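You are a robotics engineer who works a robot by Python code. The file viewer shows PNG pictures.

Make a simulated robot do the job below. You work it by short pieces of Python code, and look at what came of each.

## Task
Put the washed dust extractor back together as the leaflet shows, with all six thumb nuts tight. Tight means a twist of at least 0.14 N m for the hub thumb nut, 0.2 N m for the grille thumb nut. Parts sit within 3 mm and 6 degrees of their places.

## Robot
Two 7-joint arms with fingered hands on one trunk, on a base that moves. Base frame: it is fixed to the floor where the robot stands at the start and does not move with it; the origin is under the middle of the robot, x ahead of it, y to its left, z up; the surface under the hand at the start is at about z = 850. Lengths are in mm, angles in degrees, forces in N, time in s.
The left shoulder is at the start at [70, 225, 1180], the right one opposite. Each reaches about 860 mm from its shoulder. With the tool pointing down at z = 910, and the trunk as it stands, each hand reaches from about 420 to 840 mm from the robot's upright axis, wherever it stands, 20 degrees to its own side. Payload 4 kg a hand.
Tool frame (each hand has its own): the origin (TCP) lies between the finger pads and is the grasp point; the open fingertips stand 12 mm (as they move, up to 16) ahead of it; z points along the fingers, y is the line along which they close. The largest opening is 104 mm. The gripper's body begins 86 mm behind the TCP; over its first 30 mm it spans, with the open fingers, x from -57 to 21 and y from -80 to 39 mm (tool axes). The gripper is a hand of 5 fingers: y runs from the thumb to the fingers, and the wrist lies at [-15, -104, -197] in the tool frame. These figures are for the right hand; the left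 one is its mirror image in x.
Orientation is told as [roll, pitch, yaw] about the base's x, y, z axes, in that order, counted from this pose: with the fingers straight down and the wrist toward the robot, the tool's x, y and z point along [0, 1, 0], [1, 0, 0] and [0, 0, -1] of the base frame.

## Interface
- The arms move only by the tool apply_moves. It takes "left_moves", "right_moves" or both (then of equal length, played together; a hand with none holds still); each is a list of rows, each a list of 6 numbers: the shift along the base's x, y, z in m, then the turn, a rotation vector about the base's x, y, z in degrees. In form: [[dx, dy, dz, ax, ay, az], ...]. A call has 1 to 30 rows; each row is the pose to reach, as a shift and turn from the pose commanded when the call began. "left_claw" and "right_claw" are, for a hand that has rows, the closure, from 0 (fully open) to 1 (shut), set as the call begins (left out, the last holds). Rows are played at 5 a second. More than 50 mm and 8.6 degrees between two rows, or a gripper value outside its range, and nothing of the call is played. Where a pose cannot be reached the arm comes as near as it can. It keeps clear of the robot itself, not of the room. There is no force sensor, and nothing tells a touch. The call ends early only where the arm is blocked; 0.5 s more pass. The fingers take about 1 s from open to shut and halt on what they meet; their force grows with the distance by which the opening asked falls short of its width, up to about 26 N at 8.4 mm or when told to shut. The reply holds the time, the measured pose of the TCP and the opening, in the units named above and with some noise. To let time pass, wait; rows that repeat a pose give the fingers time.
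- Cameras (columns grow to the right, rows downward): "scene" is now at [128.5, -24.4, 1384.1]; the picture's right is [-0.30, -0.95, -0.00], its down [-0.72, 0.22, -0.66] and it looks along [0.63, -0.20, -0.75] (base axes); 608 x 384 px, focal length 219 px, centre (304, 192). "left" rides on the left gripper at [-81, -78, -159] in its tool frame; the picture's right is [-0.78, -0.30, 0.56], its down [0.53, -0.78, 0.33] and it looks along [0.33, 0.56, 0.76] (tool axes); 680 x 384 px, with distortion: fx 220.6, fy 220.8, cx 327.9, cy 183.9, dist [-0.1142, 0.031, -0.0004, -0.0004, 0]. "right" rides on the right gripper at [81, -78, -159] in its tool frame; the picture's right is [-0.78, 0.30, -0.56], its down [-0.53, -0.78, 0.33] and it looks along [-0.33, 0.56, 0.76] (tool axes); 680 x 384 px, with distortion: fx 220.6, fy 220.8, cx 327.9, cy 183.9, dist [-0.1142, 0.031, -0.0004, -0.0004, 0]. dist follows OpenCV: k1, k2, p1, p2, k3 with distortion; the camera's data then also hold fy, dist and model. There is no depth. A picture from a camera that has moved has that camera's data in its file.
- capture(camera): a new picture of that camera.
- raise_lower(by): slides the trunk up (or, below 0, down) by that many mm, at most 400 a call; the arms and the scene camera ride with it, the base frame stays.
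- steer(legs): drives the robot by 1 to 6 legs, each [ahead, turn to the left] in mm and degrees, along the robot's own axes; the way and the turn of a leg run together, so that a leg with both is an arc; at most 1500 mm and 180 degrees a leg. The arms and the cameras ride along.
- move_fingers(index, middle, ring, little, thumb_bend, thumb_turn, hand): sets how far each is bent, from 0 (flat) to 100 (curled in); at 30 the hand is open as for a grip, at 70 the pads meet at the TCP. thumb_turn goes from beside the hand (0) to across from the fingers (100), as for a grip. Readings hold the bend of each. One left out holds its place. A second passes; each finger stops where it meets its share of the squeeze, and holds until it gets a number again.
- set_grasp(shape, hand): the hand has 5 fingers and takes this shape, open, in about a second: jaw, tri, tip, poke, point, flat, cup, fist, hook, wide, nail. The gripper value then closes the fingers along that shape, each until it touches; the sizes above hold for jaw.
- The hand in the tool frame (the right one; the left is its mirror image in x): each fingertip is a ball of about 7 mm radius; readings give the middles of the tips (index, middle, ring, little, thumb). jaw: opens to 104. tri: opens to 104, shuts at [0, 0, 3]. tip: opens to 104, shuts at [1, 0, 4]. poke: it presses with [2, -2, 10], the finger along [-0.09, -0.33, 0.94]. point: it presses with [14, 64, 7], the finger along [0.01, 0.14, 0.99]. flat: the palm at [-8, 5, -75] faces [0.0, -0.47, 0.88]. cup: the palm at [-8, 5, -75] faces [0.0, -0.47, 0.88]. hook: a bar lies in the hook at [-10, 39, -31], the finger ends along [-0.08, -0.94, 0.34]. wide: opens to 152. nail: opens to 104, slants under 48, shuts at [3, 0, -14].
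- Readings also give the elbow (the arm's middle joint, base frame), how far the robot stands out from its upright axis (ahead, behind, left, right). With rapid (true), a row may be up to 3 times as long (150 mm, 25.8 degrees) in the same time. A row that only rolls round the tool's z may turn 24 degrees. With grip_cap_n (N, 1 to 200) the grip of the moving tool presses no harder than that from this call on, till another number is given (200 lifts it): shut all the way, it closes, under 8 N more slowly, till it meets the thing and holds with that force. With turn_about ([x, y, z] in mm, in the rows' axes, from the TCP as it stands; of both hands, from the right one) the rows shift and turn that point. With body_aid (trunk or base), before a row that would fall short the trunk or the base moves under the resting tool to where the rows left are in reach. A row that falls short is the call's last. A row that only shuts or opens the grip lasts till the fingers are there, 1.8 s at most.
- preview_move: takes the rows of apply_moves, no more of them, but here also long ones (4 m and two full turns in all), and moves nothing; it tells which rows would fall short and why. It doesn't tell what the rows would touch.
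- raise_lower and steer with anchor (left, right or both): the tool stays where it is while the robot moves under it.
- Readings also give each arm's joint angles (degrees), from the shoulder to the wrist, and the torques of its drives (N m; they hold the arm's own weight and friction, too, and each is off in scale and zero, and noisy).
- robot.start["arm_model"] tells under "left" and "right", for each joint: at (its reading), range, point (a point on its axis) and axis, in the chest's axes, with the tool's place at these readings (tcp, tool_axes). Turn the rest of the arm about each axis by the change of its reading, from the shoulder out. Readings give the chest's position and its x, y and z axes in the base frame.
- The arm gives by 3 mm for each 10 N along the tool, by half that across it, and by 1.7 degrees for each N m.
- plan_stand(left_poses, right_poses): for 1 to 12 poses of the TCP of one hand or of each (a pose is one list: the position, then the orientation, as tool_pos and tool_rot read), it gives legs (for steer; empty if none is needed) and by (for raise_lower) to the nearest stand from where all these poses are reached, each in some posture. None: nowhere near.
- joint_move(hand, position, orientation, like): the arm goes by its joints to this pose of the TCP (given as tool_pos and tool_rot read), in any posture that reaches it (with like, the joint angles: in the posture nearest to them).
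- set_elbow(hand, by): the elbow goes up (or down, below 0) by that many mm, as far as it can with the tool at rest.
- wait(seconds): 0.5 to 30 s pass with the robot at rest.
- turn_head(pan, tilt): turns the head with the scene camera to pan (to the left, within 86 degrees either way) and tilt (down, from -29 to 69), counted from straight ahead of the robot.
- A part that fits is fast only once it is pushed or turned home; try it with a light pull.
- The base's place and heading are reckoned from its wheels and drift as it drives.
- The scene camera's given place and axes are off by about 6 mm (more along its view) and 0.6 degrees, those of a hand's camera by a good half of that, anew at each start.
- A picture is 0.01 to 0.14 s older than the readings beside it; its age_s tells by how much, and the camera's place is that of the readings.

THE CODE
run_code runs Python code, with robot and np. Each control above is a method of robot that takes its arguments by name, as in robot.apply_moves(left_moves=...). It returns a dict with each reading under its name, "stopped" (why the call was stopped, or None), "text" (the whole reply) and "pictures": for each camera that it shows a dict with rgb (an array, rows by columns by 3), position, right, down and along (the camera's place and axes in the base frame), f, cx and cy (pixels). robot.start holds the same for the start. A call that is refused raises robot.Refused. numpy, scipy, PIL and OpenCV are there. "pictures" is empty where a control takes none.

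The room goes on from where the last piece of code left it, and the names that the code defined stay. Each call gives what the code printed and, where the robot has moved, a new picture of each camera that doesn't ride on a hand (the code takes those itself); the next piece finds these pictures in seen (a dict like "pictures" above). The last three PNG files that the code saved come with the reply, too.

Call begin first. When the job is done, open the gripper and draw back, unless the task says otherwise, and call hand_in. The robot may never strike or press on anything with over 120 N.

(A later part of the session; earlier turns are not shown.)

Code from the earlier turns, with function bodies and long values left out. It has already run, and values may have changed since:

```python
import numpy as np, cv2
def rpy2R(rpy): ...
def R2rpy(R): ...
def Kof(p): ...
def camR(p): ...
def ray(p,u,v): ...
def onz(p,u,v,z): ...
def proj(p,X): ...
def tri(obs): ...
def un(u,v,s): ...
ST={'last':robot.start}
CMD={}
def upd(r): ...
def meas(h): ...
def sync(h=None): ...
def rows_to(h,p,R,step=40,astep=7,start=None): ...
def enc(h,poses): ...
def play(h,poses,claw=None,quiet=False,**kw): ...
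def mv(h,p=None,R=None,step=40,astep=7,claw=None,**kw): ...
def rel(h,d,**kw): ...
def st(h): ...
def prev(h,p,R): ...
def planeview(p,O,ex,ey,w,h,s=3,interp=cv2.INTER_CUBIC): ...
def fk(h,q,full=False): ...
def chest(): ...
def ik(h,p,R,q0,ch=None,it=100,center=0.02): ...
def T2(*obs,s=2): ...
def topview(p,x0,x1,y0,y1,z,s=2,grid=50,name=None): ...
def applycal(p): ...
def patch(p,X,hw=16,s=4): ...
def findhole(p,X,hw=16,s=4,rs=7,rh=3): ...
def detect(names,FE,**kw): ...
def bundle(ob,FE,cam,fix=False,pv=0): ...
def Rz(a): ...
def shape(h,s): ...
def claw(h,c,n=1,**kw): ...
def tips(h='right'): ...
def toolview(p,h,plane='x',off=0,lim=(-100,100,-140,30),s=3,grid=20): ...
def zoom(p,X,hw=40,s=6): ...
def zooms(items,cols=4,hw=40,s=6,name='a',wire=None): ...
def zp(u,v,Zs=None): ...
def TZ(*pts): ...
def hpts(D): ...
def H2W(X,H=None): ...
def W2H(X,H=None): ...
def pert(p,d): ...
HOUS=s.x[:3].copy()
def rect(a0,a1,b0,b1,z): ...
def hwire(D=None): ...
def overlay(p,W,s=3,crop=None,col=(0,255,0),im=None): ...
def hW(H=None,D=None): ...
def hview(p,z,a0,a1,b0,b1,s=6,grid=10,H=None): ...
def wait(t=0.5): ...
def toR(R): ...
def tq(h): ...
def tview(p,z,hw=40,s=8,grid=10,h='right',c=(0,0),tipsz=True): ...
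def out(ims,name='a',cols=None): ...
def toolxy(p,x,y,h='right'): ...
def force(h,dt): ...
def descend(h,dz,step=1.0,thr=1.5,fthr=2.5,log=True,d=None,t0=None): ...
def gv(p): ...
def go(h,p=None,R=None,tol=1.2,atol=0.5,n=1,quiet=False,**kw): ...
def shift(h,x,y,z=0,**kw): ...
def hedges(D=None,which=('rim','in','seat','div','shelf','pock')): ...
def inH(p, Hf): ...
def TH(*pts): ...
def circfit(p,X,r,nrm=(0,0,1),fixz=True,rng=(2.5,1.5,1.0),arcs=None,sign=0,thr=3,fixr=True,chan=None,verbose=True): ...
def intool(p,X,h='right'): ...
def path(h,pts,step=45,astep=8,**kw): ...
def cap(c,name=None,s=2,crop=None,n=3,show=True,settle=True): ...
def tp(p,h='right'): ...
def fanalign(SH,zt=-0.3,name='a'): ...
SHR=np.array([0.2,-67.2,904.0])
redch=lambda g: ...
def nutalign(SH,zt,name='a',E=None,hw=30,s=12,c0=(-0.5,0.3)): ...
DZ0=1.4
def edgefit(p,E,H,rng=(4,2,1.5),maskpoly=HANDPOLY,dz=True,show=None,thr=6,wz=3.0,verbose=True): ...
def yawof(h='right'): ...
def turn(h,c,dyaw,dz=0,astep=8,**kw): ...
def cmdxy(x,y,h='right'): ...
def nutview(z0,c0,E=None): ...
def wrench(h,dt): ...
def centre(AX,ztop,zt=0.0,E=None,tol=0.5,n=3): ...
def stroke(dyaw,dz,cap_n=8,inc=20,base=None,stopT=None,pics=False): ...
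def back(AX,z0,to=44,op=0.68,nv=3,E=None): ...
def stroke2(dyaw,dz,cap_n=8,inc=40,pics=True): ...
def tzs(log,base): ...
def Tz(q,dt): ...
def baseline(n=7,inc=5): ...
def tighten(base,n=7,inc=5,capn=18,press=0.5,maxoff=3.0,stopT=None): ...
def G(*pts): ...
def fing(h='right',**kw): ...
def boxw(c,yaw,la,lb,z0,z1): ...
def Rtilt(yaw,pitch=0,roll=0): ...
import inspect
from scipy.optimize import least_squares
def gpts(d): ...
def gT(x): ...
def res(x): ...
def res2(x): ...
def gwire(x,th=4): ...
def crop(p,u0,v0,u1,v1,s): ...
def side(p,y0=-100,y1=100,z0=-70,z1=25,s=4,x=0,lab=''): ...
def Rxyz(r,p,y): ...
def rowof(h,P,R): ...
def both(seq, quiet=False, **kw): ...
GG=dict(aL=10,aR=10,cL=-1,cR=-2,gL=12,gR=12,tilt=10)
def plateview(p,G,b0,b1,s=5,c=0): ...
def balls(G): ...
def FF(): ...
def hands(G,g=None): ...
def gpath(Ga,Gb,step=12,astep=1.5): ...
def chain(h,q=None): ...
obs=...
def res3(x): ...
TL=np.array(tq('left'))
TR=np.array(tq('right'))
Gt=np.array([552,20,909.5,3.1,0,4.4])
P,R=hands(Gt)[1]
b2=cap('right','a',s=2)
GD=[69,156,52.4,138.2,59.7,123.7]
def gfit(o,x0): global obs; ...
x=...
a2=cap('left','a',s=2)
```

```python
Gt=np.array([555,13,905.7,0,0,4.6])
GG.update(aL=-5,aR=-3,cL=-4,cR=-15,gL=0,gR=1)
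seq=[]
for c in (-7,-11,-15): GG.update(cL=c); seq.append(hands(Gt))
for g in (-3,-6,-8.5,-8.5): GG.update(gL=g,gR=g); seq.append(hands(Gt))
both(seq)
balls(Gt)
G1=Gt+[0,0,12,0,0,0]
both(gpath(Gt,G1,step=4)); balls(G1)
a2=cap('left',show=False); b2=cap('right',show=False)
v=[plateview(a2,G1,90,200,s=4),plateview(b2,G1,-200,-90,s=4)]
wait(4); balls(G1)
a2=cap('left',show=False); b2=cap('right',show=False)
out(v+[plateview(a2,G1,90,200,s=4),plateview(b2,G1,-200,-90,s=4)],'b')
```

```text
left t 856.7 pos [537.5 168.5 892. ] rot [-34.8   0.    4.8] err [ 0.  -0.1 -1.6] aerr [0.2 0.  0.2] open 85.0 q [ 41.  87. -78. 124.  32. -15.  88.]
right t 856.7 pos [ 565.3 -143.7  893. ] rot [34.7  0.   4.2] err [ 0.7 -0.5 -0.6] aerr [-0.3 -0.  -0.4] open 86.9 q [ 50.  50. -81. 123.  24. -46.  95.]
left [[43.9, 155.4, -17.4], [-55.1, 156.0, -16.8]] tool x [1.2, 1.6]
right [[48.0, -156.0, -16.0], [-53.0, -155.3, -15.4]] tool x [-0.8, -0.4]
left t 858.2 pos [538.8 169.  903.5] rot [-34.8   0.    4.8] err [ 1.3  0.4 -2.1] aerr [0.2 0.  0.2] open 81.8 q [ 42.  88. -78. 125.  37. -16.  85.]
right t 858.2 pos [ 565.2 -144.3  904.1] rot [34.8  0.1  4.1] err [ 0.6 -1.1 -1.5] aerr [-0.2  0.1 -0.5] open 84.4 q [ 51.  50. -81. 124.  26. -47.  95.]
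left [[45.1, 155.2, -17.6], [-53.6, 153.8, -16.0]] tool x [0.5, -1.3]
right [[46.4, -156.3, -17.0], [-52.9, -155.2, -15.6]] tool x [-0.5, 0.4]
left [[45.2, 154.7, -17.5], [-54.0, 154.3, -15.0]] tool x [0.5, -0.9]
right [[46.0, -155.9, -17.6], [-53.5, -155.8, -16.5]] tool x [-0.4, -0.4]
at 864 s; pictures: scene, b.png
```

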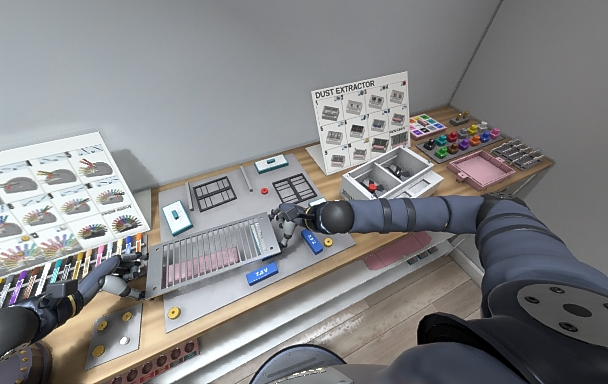

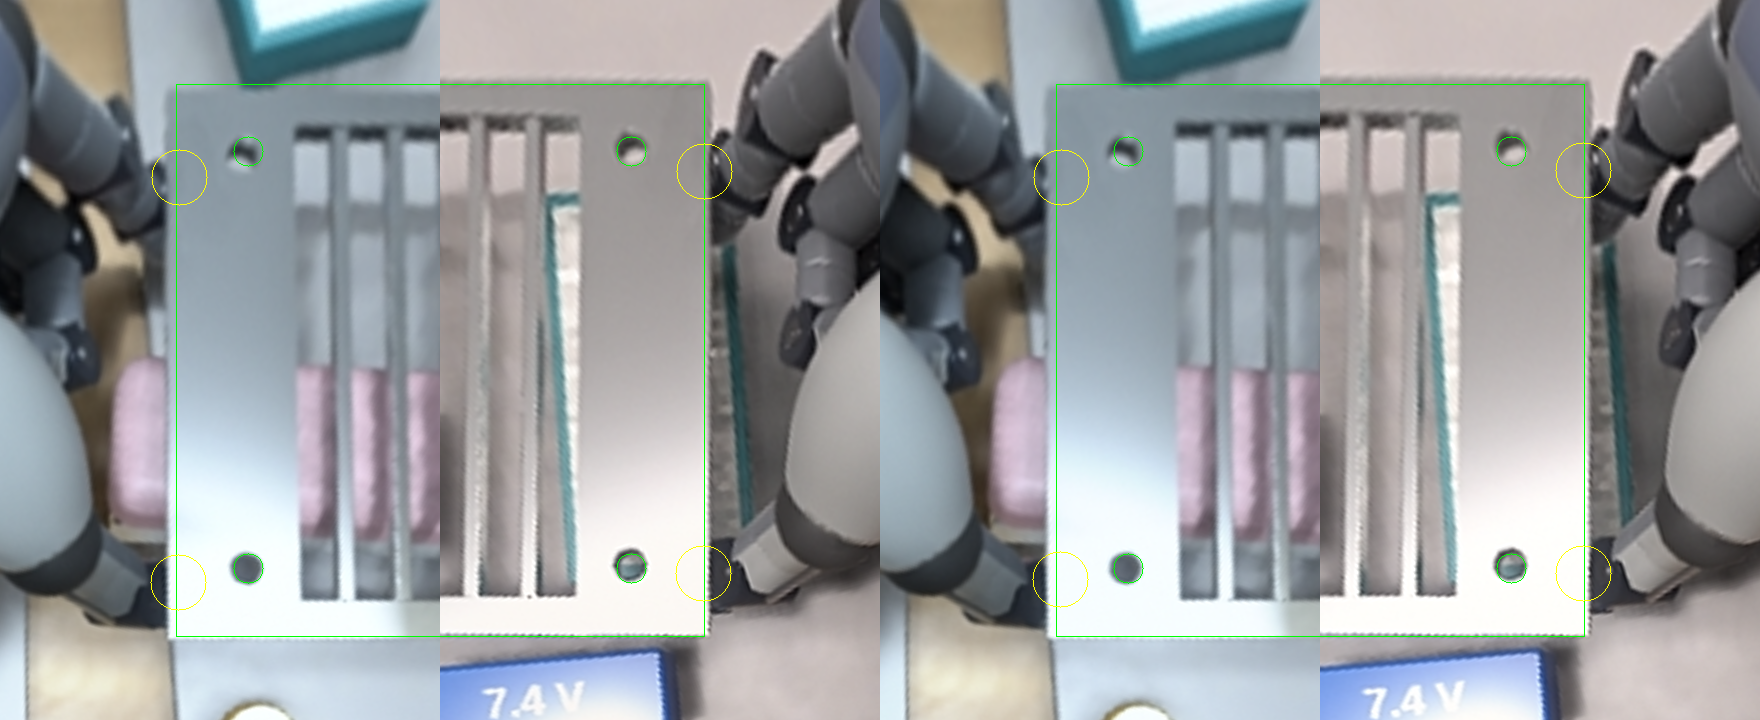

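```python
G2=np.array([535,14,917.7,0,0,2.5]); G3=np.array([535,14,903.5,0,0,2.5])
both(gpath(G1,G2,step=6)+gpath(G2,G3,step=3))
seq=[]
for g in (-6,-3,0,4,8,8): GG.update(gL=g,gR=g); seq.append(hands(G3))
both(seq)
Gp=np.array([535,14,905.7,0,0,2.5])
a2=cap('left',show=False); b2=cap('right',show=False)
out([plateview(a2,Gp,0,200,s=4),plateview(b2,Gp,-200,0,s=4)],'b')
```

```text
left t 867.3 pos [524.2 170.7 889.1] rot [-34.7   0.    2.8] err [ 1.   0.6 -2.3] aerr [0.3 0.  0.3] open 89.5 q [ 40.  89. -79. 124.  34. -12.  85.]
right t 867.3 pos [ 538.8 -143.8  891.5] rot [35.   0.1  2.4] err [-0.  -1.3  0.1] aerr [-0.   0.1 -0.1] open 83.9 q [ 46.  50. -80. 128.  18. -50.  99.]
left t 869.0 pos [522.2 184.8 889.5] rot [-34.9   0.    2.5] err [-0.3 -1.8 -1.9] aerr [ 0.1  0.  -0. ] open 87.6 q [ 40.  90. -79. 123.  44. -10.  75.]
right t 869.0 pos [ 540.  -158.5  891.3] rot [35.   0.1  2.5] err [ 0.5  0.5 -0.1] aerr [-0.   0.1 -0. ] open 83.3 q [ 46.  54. -80. 128.  19. -47.  98.]
at 870 s; pictures: scene, b.png
```

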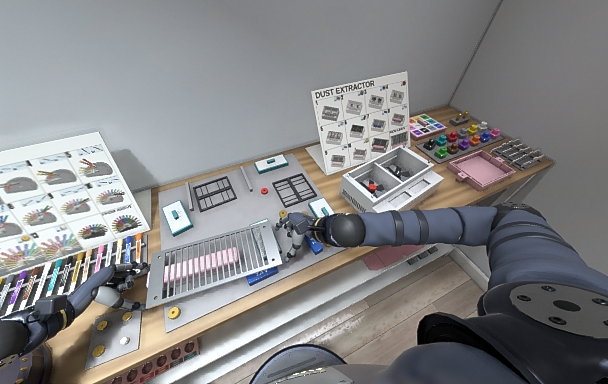

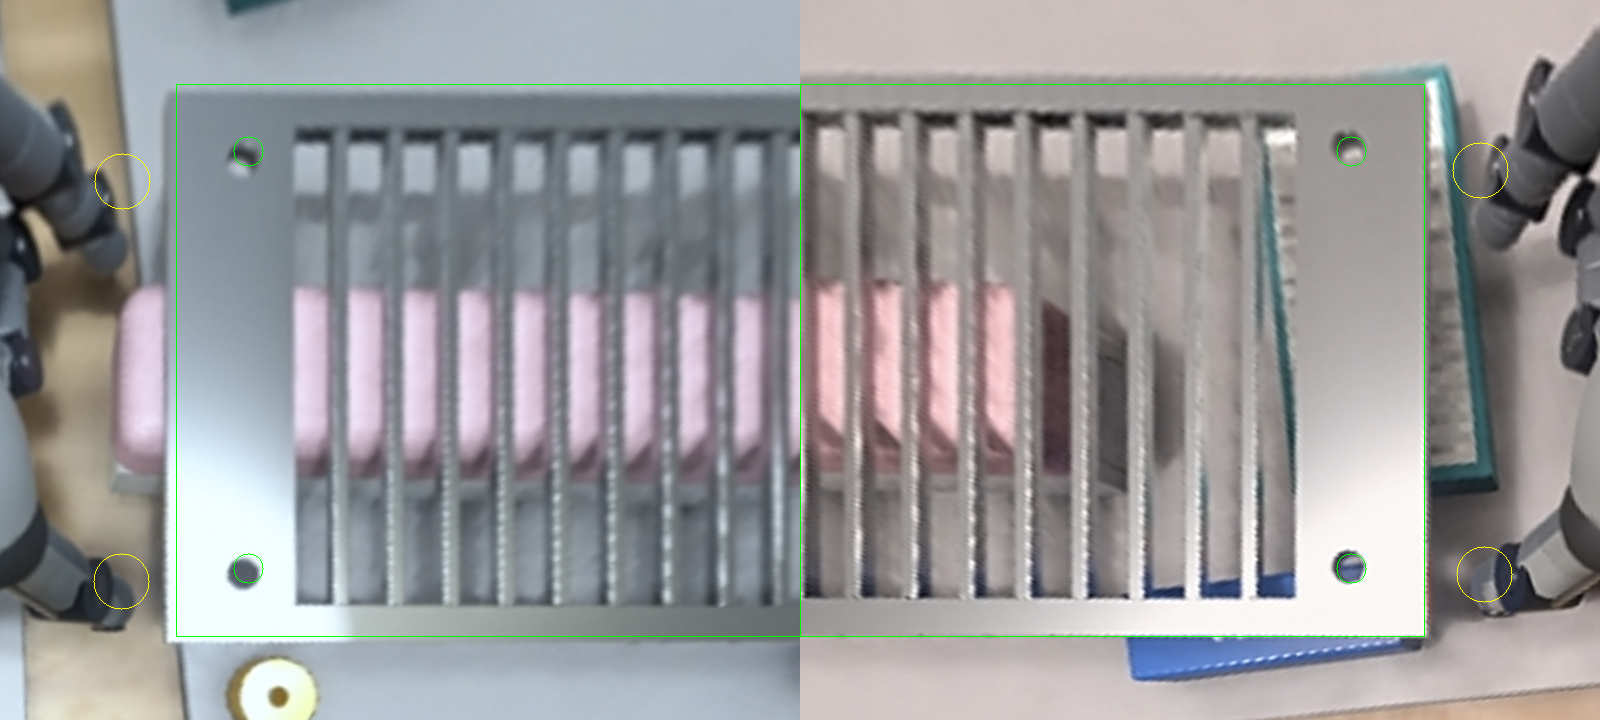

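```python
GP=np.array([535.5,14.5,905.7,0,0,2.5])
GG.update(gL=14,gR=14)
both([hands(G3+[0,0,z,0,0,0]) for z in (5,20,45,80,110)])
mv('left',[490,280,1150],[0,0,0])
mv('right',[640,-150,1010],Rtilt(0,0,0))
shape('right','tri')
claw('right',0.64,2,grip_cap_n=4)
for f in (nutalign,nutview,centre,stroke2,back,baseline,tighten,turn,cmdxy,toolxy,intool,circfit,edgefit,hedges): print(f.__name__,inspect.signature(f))
mv('right',[769,-146,910],Rtilt(0,0,0))
p=cap('right','a',s=2)
out([tview(p,868.5,hw=40,s=8)],'b')
```

```text
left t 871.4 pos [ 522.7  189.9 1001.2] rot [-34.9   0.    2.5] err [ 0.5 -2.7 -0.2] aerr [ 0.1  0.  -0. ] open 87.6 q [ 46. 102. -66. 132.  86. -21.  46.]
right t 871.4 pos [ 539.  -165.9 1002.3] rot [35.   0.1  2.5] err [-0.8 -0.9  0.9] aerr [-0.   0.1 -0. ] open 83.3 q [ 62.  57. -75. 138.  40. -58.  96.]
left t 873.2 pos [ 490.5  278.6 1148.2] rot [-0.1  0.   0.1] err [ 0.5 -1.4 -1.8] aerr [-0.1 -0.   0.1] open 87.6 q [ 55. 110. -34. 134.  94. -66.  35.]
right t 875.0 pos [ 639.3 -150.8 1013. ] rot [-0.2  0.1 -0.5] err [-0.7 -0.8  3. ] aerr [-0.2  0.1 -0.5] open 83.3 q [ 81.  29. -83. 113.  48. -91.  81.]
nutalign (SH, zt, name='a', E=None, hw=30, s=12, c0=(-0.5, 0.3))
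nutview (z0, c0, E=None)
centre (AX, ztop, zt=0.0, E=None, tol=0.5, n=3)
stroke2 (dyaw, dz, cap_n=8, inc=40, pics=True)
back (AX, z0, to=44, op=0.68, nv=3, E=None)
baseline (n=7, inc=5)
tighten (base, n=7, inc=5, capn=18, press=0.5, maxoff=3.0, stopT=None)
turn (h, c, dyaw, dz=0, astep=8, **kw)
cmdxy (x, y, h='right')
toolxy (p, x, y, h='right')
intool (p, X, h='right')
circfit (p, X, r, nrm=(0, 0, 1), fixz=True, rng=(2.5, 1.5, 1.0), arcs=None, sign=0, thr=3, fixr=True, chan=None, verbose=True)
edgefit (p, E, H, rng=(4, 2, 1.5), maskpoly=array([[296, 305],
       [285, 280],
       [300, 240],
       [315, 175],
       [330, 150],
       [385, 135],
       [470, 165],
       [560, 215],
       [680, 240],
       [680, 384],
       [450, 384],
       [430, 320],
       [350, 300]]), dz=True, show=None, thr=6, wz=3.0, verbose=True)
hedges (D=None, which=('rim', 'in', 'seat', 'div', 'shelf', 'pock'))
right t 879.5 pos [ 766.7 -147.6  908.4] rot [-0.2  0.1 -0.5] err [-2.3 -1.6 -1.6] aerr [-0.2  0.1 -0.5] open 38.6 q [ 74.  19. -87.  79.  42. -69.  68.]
at 880 s; pictures: scene, a.png, b.png
```

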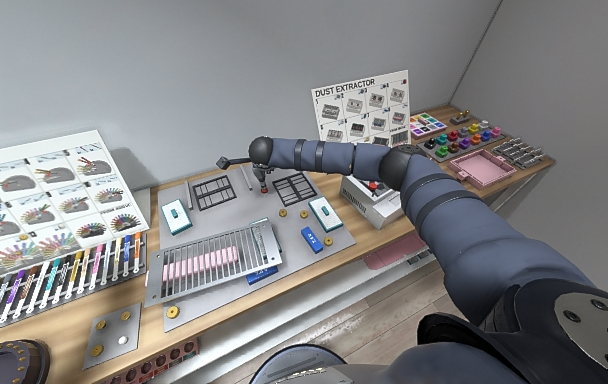

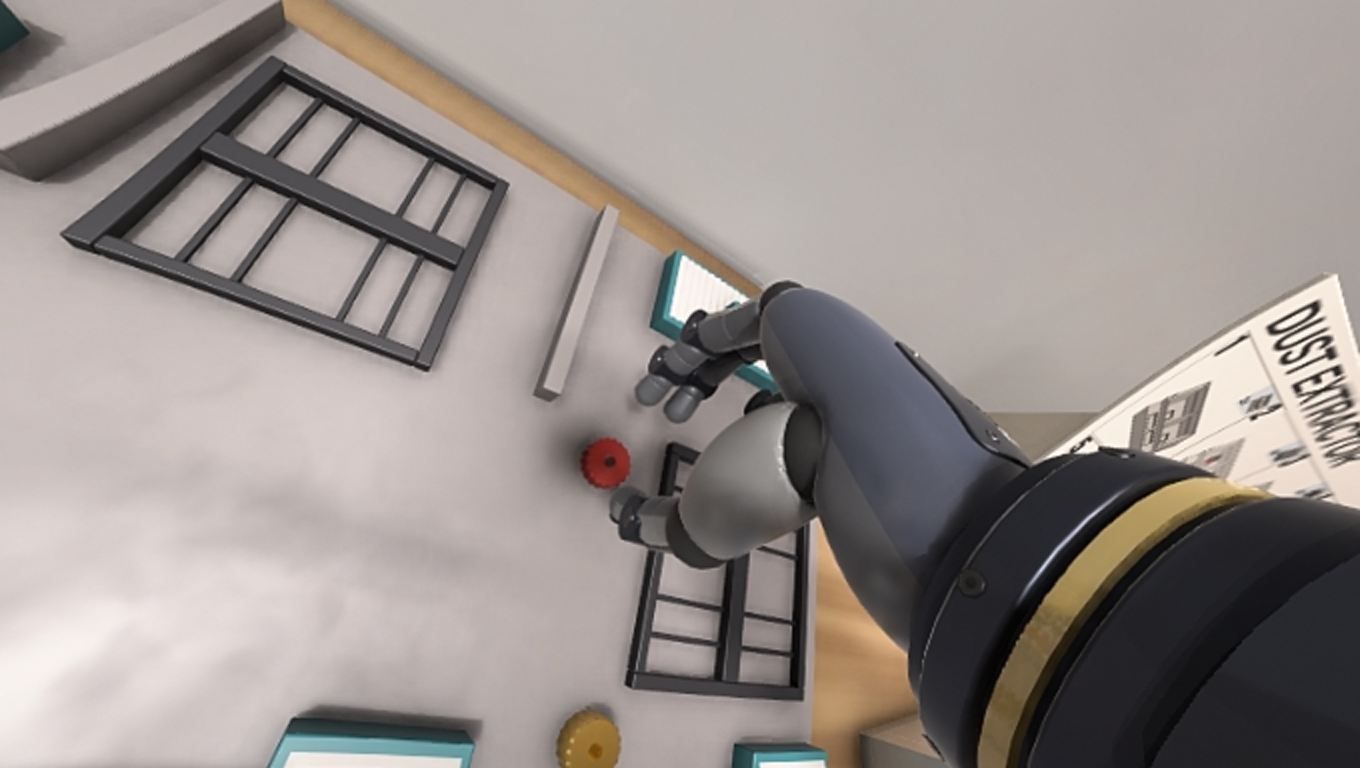

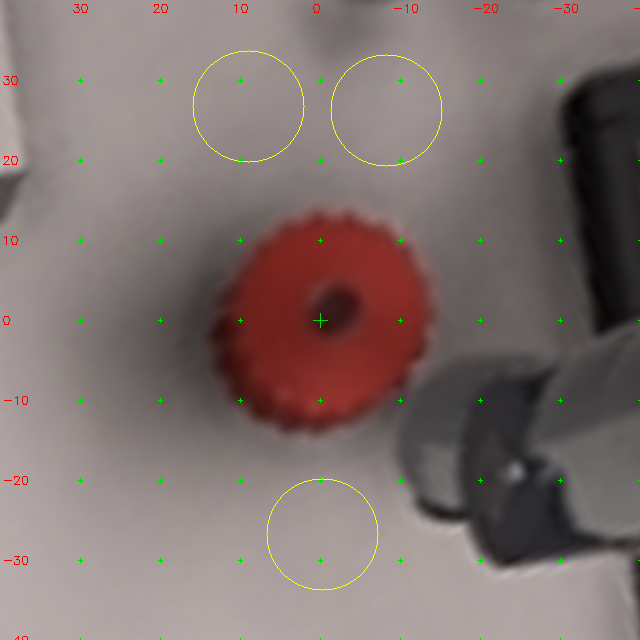

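```python
shift('right',-1.0,1.2,-28)
p=cap('right',show=False)
out([tview(p,868.5,hw=30,s=12)],'b')
```

```text
right t 880.7 pos [ 769.5 -147.9  880.8] rot [-0.1  0.1 -0.5] err [-0.7 -0.9 -1.2] aerr [-0.1  0.1 -0.5] open 38.6 q [ 72.  18. -88.  77.  40. -66.  69.]
at 881 s; pictures: scene, b.png
```

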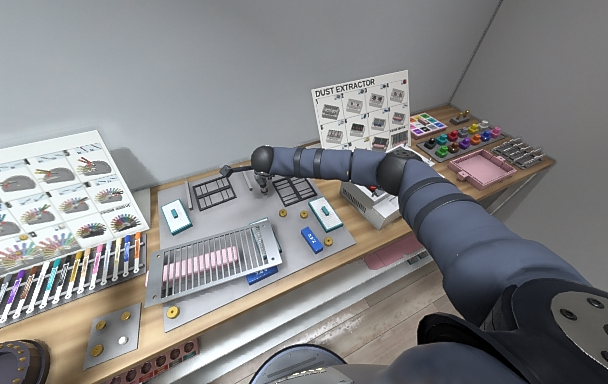

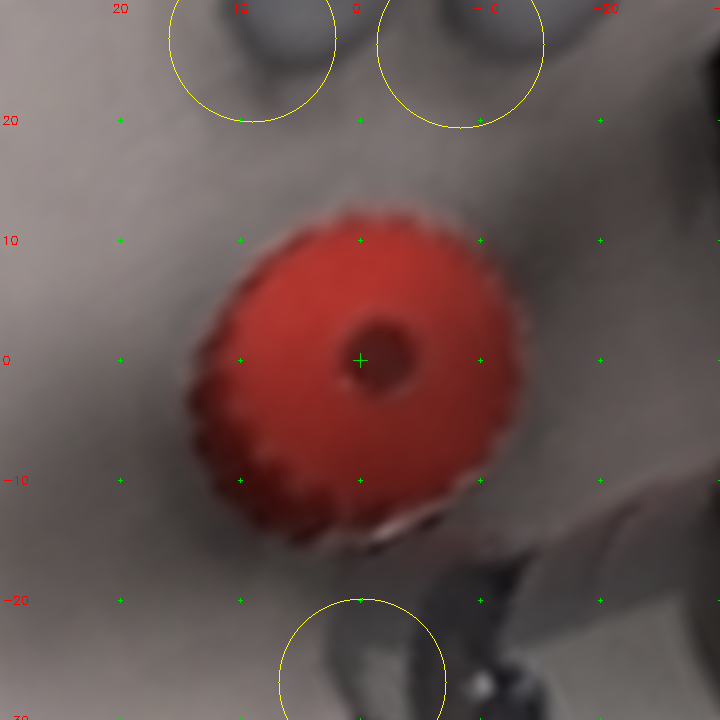

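```python
shift('right',-0.8,0,-6)
print(descend('right',7,step=1.0,thr=4,fthr=2.5))
rel('right',[0,0,0.8])
claw('right',1.0,4,grip_cap_n=4)
tips()
rel('right',[0,0,25],step=8)
p=cap('right',show=False)
P=meas('right')[0]
out([tview(p,P[2]-2.3,hw=30,s=12)],'b'); tips()
```

```text
right t 881.8 pos [ 769.4 -148.2  876. ] rot [-0.2  0.1 -0.5] err [-0.8 -0.4  0. ] aerr [-0.2  0.1 -0.5] open 38.6 q [ 72.  18. -89.  76.  40. -65.  69.]
p [ 769.8 -146.5  874.3] e [ 0.4  1.7 -0.7] F [-0.5 -0.9  0.9] op 38.6
p [ 769.  -147.5  872.3] e [-0.4  0.7 -1.7] F [-0.4 -0.8  0.8] op 38.6
p [ 769.  -147.5  872.3] e [-0.4  0.7 -0.7] F [ 1.1  0.2 -0.9] op 38.6
p [ 771.1 -147.3  872.2] e [1.7 0.9 0.2] F [ 0.6  0.2 -0.4] op 38.6
p [ 770.5 -147.6  870.7] e [ 1.1  0.6 -0.3] F [ 0.8  0.1 -0.7] op 38.6
p [ 770.8 -147.9  870.5] e [1.4 0.3 0.5] F [ 1.2  0.7 -0.6] op 38.6
p [ 770.8 -147.6  870.4] e [1.4 0.6 1.4] F [ 0.4 -0.2  1.7] op 38.6
False
right t 885.6 pos [ 770.6 -147.5  870.3] rot [-0.1  0.  -0.5] err [0.4 0.3 0.5] aerr [-0.1  0.  -0.5] open 39.2 q [ 71.  18. -89.  75.  39. -64.  69.]
tri open 17.8 bend [63.0, 64.0, 95.0, 96.0, 61.0, 100.0] tips [[8.9, 15.3, 4.4], [-8.8, 13.5, 4.4], [-24.9, -6.7, -54.7], [-36.8, -7.8, -61.8], [-0.2, -20.0, 2.6]]
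right t 888.1 pos [ 770.9 -148.4  894.6] rot [-0.2  0.1 -0.4] err [ 0.7 -0.6 -0.2] aerr [-0.2  0.1 -0.4] open 16.1 q [ 73.  19. -87.  77.  41. -67.  68.]
tri open 16.1 bend [64.0, 65.0, 99.0, 100.0, 61.0, 100.0] tips [[8.6, 14.0, 4.3], [-8.2, 12.6, 4.1], [-25.4, -5.8, -61.1], [-37.1, -7.0, -67.9], [0.2, -19.4, 2.8]]
at 889 s; pictures: scene, b.png
```

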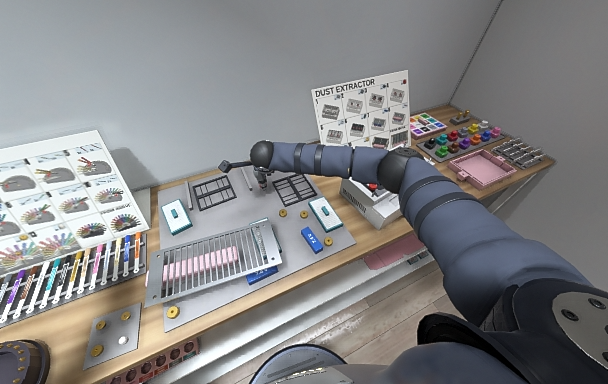

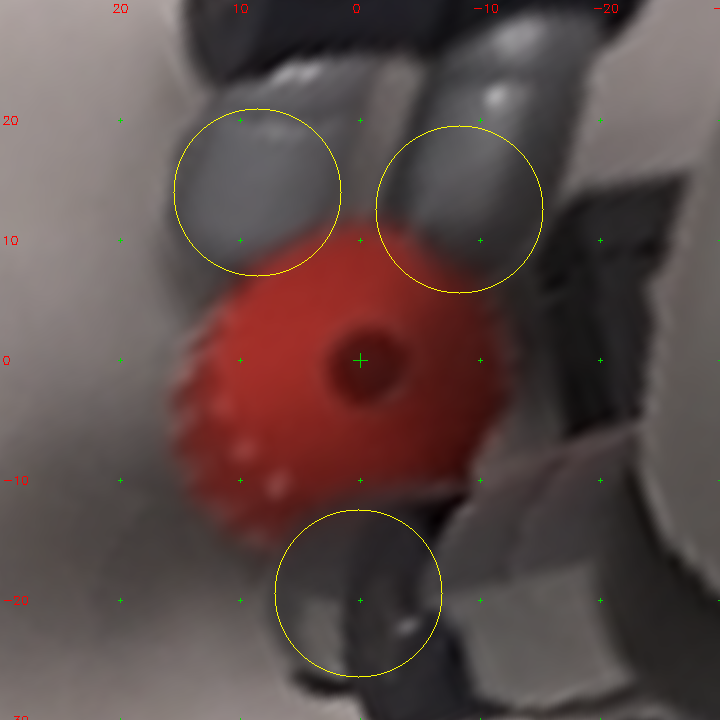

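```python
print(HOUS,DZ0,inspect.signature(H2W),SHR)
W=np.array(H2W(HOUS,SHR)) if list(inspect.signature(H2W).parameters)[0]=='H' else np.array(H2W(SHR,HOUS))
print(W)
mv('right',[770,-148,1010],Rtilt(0))
mv('right',[W[0],W[1],1010],Rtilt(45))
mv('right',[W[0],W[1],950],Rtilt(45))
ZT=-2.3
r=nutalign(SHR,ZT,'a'); print(r)
p=cap('right','b',s=2)
```

```text
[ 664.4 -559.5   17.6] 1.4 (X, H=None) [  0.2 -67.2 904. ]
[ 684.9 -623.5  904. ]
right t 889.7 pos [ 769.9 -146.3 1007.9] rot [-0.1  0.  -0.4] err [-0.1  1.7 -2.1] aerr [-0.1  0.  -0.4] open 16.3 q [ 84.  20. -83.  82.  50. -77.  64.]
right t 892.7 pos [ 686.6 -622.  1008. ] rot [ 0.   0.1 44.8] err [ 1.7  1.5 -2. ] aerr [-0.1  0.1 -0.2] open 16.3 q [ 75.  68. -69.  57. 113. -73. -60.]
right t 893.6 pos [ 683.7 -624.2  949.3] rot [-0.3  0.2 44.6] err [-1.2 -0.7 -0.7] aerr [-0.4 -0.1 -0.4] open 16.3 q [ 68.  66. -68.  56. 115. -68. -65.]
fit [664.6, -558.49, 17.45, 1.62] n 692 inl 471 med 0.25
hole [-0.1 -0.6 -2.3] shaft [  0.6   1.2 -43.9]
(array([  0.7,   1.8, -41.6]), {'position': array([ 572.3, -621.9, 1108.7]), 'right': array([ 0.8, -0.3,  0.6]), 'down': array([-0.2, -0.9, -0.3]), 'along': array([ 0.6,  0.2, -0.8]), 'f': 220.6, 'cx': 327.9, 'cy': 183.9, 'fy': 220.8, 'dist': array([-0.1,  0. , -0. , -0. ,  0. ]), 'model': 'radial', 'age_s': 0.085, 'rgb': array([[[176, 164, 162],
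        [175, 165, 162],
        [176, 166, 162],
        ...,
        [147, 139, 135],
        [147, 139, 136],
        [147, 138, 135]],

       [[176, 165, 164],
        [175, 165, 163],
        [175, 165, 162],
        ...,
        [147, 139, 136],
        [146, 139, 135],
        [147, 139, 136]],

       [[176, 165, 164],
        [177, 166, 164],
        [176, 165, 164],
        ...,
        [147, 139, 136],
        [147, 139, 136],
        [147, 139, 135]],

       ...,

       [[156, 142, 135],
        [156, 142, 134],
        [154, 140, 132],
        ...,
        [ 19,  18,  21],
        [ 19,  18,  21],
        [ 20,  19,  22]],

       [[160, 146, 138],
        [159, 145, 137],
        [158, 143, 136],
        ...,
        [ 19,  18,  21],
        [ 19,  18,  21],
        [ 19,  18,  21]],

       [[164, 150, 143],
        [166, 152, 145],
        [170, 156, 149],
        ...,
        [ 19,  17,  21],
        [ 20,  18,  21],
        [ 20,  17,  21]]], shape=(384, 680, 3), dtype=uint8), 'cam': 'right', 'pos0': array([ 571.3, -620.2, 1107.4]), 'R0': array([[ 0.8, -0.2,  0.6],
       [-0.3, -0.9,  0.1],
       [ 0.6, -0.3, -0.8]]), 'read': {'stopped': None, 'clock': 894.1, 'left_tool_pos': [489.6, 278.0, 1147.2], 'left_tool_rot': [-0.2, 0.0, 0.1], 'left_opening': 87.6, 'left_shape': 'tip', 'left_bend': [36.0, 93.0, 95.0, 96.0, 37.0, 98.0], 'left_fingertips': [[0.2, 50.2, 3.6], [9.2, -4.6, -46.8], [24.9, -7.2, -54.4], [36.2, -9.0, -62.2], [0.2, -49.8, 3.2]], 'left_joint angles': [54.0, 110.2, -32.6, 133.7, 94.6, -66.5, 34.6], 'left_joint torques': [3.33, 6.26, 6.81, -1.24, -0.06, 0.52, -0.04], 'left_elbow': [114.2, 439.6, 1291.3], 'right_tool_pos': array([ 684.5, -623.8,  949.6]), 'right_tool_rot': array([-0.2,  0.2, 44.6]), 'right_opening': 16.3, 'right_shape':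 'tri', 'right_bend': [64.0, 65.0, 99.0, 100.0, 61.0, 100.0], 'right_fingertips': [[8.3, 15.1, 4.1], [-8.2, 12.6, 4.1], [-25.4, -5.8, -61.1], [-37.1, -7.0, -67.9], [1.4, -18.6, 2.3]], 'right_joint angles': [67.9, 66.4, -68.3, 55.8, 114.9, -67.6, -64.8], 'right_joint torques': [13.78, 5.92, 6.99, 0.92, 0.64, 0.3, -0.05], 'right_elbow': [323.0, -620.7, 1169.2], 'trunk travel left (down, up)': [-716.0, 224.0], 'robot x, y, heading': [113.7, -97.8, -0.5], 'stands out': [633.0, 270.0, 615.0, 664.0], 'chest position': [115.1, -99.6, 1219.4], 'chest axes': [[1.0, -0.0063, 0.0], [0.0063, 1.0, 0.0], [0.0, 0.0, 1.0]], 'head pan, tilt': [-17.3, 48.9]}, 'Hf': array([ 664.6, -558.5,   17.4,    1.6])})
at 895 s; pictures: scene, a.png, b.png
```

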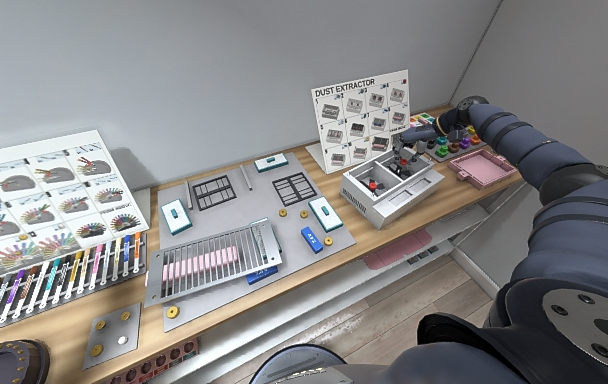

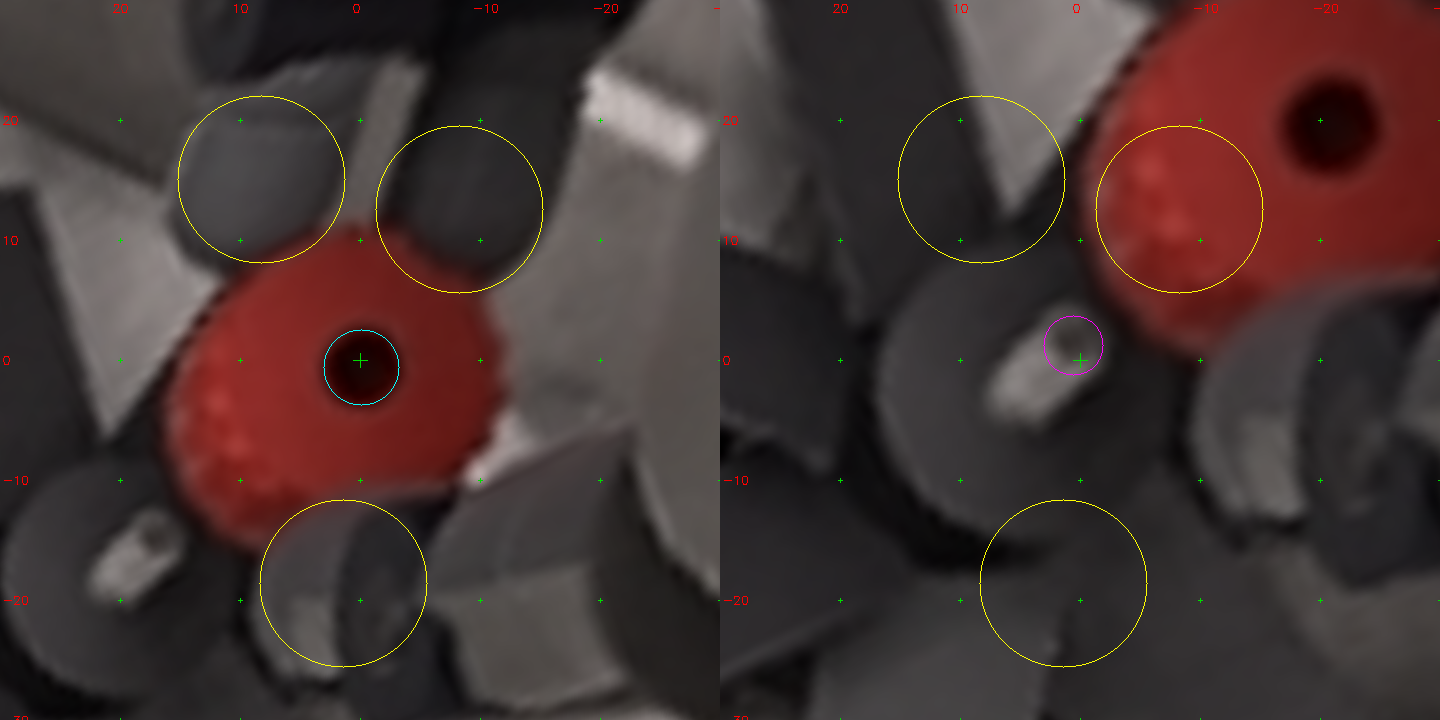

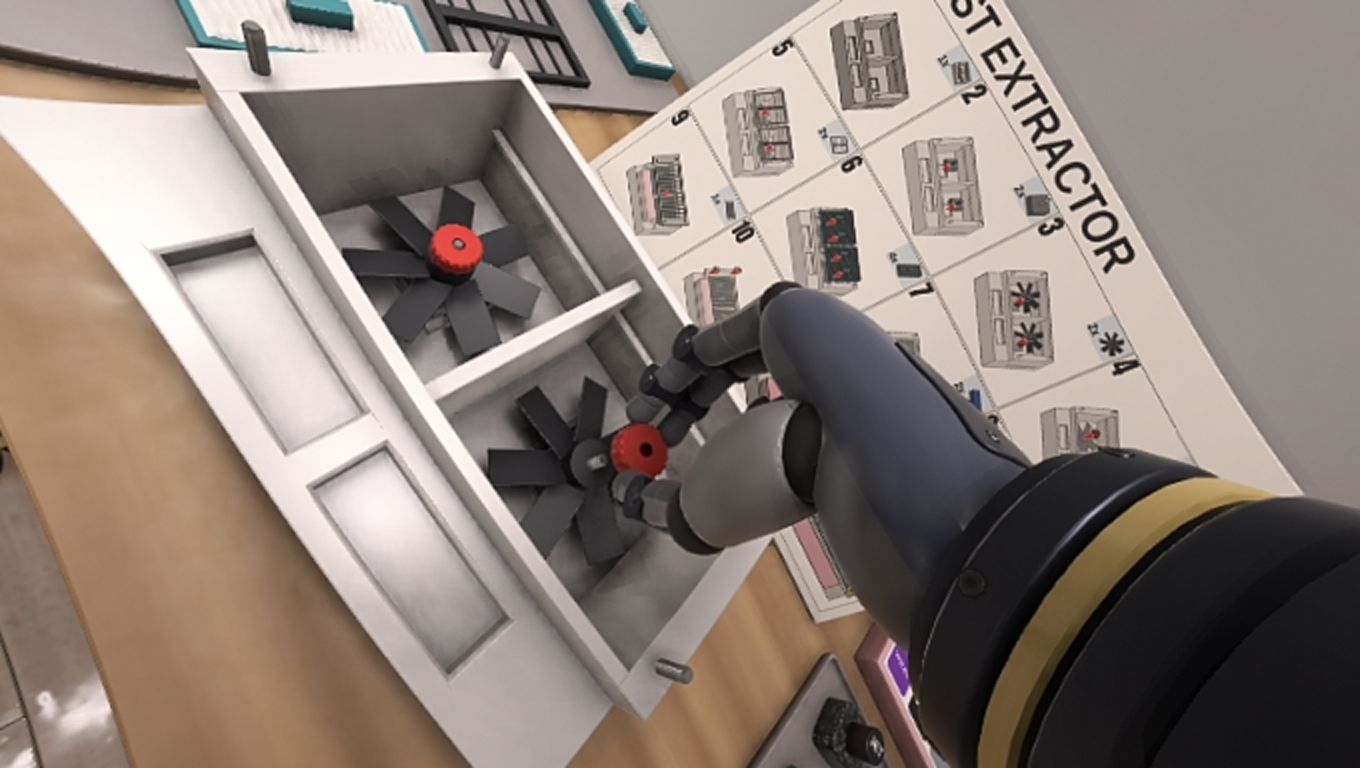

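```python
d=r[0]
shift('right',d[0],d[1],-22)
d,p=nutalign(SHR,ZT,'a')
shift('right',d[0],d[1],d[2]+12.5)
d,p=nutalign(SHR,ZT,'a')
if np.hypot(d[0],d[1])>0.35:
    shift('right',d[0],d[1],0); d,p=nutalign(SHR,ZT,'a')
print(d)
```

```text
right t 895.4 pos [ 683.  -620.5  929. ] rot [-0.3  0.2 44.6] err [-2.7  1.2  1. ] aerr [-0.4 -0.1 -0.4] open 16.3 q [ 65.  66. -68.  56. 116. -65. -66.]
fit [664.54, -559.01, 17.47, 2.39] n 656 inl 408 med 0.23
hole [-0.2 -0.6 -2.3] shaft [ -2.1  -0.4 -22.4]
right t 896.6 pos [ 686.9 -621.2  920.6] rot [-0.3  0.2 44.6] err [-0.3  1.7  0.2] aerr [-0.4 -0.1 -0.4] open 16.2 q [ 65.  65. -68.  54. 116. -65. -67.]
fit [665.39, -558.43, 17.41, 1.86] n 628 inl 401 med 0.26
hole [-0.5 -0.7 -2.3] shaft [  0.5  -1.4 -14.9]
right t 897.5 pos [ 685.4 -621.2  920.9] rot [-0.3  0.2 44.6] err [-0.6  1.6  0.5] aerr [-0.4 -0.1 -0.4] open 16.2 q [ 64.  65. -68.  54. 116. -65. -67.]
fit [665.65, -559.08, 17.42, 1.88] n 568 inl 416 med 0.31
hole [-0.3 -0.7 -2.3] shaft [ -1.3  -1.1 -15.7]
[ -1.1  -0.4 -13.4]
at 898 s; pictures: scene, a.png
```

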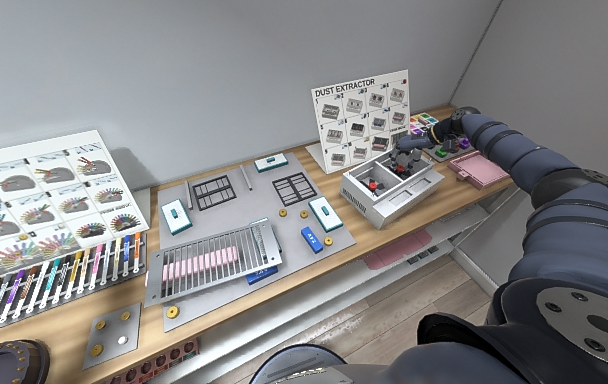

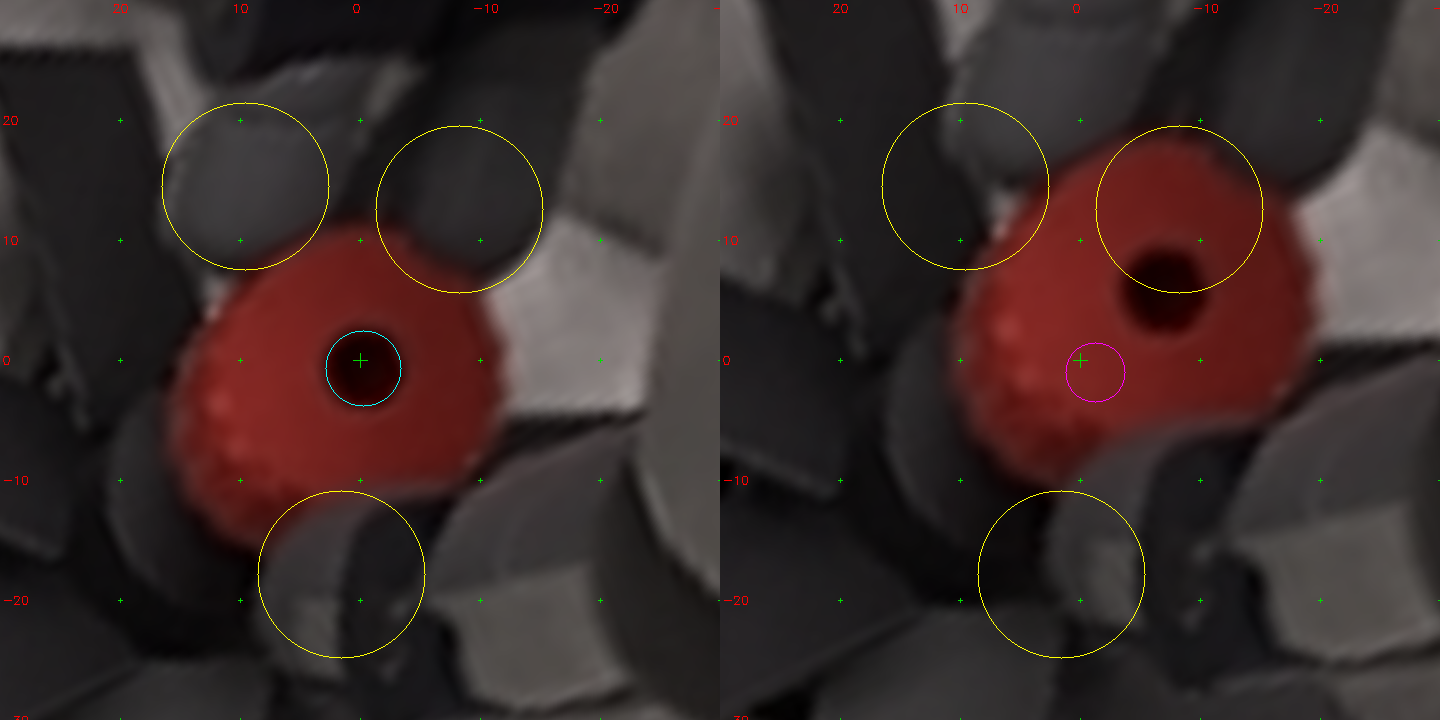

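```python
import io,contextlib
def quiet(f,*a,**k):
    with contextlib.redirect_stdout(io.StringIO()): return f(*a,**k)
T0r=np.array(tq('right'))
for k in range(12):
    dz=-1.0
    if d[2]>-11.3 and d[2]<-9.5 and np.hypot(d[0],d[1])>0.5: dz=0
    quiet(shift,'right',0.6*d[0],0.6*d[1],dz)
    d,p=quiet(nutalign,SHR,ZT,'a')
    F=force('right',np.array(tq('right'))-T0r)
    print(k,'cmd z',round(CMD['right'][0][2],1),'d',np.round(d,2),'F',np.round(F,1),'op',ST['last']['right_opening'])
    if F[2]>3.0 or d[2]>-4.5: break
d,p=nutalign(SHR,ZT,'a')
```

```text
0 cmd z 919.4 d [  1.3   0.1 -11.4] F [-0.  -0.1  0.4] op 16.3
1 cmd z 918.4 d [  0.9   0.2 -10.5] F [-0.6 -0.5  0.5] op 16.3
2 cmd z 918.4 d [  0.5  -0.8 -10.3] F [-0.3 -0.1  0.3] op 16.3
3 cmd z 918.4 d [ -0.9  -0.4 -10.6] F [-0.2 -0.1  0.3] op 16.3
4 cmd z 918.4 d [  0.2   0.3 -10.1] F [-0.3 -0.1  0.6] op 16.3
5 cmd z 917.4 d [  0.2   0.4 -10.1] F [-0.1  0.2  0.5] op 16.3
6 cmd z 916.4 d [ 0.4  0.2 -8.9] F [-0.6  0.2  1. ] op 16.3
7 cmd z 915.4 d [-0.2 -0.1 -7.9] F [-0.6 -0.3  0.4] op 16.3
8 cmd z 914.4 d [ 0.  -0.4 -6.6] F [-0.3 -0.1  0.4] op 16.3
9 cmd z 913.4 d [ 0.2 -0.5 -5.2] F [-0.3 -0.2  0.3] op 16.3
10 cmd z 912.4 d [-0.7  0.3 -4.9] F [-0.1  0.5 -0.2] op 16.3
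11 cmd z 911.4 d [-0.7  0.3 -4.8] F [-0.5  0.4  0. ] op 16.3
fit [665.51, -559.13, 17.46, 1.47] n 542 inl 395 med 0.37
hole [-0.1 -0.7 -2.3] shaft [-0.8 -0.4 -7.2]
at 910 s; pictures: scene, a.png
```

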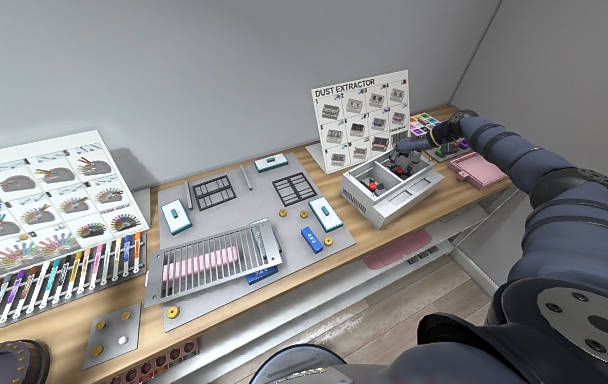

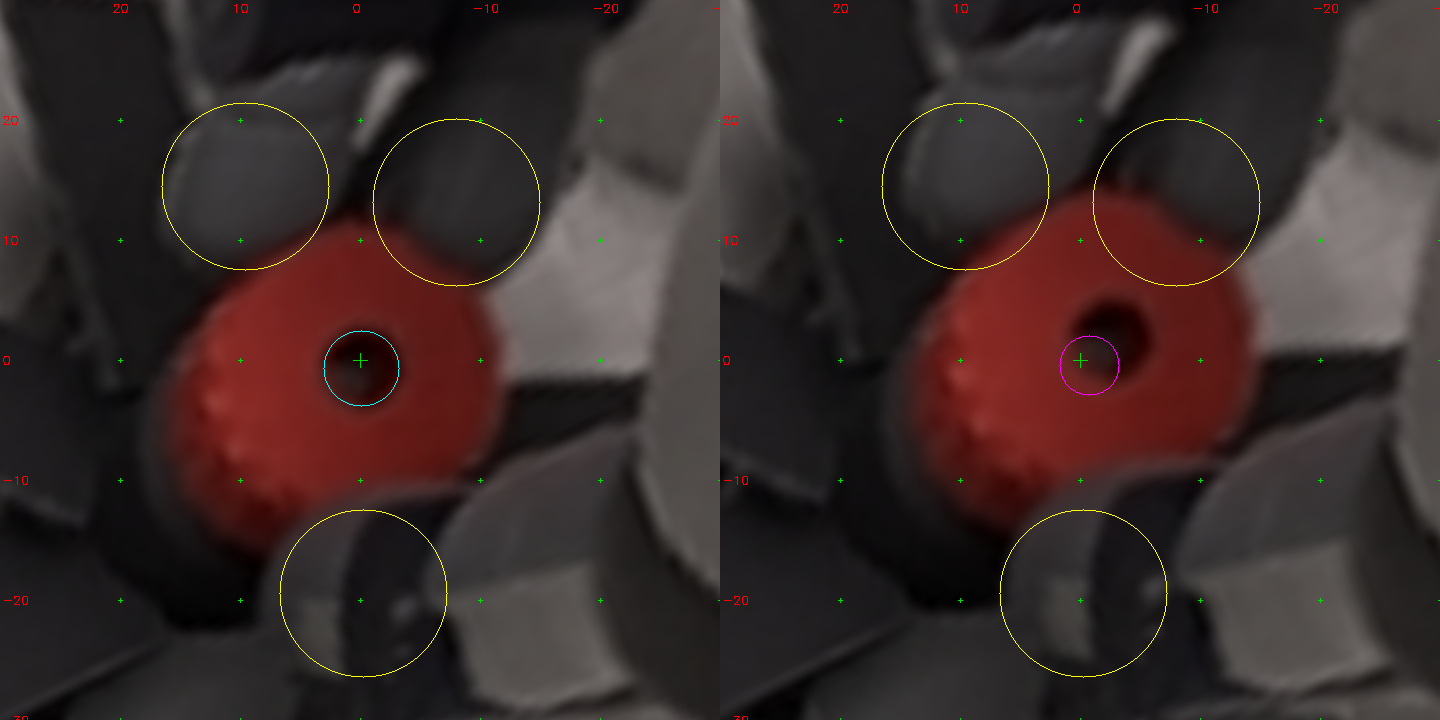

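```python
for k in range(3):
    quiet(shift,'right',0.4*d[0],0.4*d[1],-0.8)
    d,p=quiet(nutalign,SHR,ZT,'a')
    F=force('right',np.array(tq('right'))-T0r)
    print(k,'cmd z',round(CMD['right'][0][2],1),'d',np.round(d,2),'F',np.round(F,1),'op',ST['last']['right_opening'])
    if F[2]>1.6: break
d,p=nutalign(SHR,ZT,'a')
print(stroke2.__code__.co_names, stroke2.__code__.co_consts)
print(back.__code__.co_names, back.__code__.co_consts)
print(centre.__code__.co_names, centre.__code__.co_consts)
```

```text
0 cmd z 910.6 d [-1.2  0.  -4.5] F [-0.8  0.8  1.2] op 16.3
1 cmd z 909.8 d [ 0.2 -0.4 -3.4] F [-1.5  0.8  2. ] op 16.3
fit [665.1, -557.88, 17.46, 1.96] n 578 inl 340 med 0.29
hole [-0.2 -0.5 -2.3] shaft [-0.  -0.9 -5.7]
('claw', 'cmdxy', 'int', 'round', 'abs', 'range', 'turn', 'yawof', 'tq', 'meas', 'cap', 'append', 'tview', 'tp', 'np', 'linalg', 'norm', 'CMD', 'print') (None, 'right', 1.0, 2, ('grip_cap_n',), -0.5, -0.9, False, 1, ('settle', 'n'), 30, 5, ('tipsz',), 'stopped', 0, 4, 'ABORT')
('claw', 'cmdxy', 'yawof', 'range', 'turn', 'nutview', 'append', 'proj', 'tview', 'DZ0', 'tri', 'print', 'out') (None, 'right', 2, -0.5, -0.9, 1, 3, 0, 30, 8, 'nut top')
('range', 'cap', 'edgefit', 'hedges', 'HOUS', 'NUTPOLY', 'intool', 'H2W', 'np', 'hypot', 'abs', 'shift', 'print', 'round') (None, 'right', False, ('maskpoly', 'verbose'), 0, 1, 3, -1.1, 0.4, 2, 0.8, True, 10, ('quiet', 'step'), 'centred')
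at 913 s; pictures: scene, a.png
```

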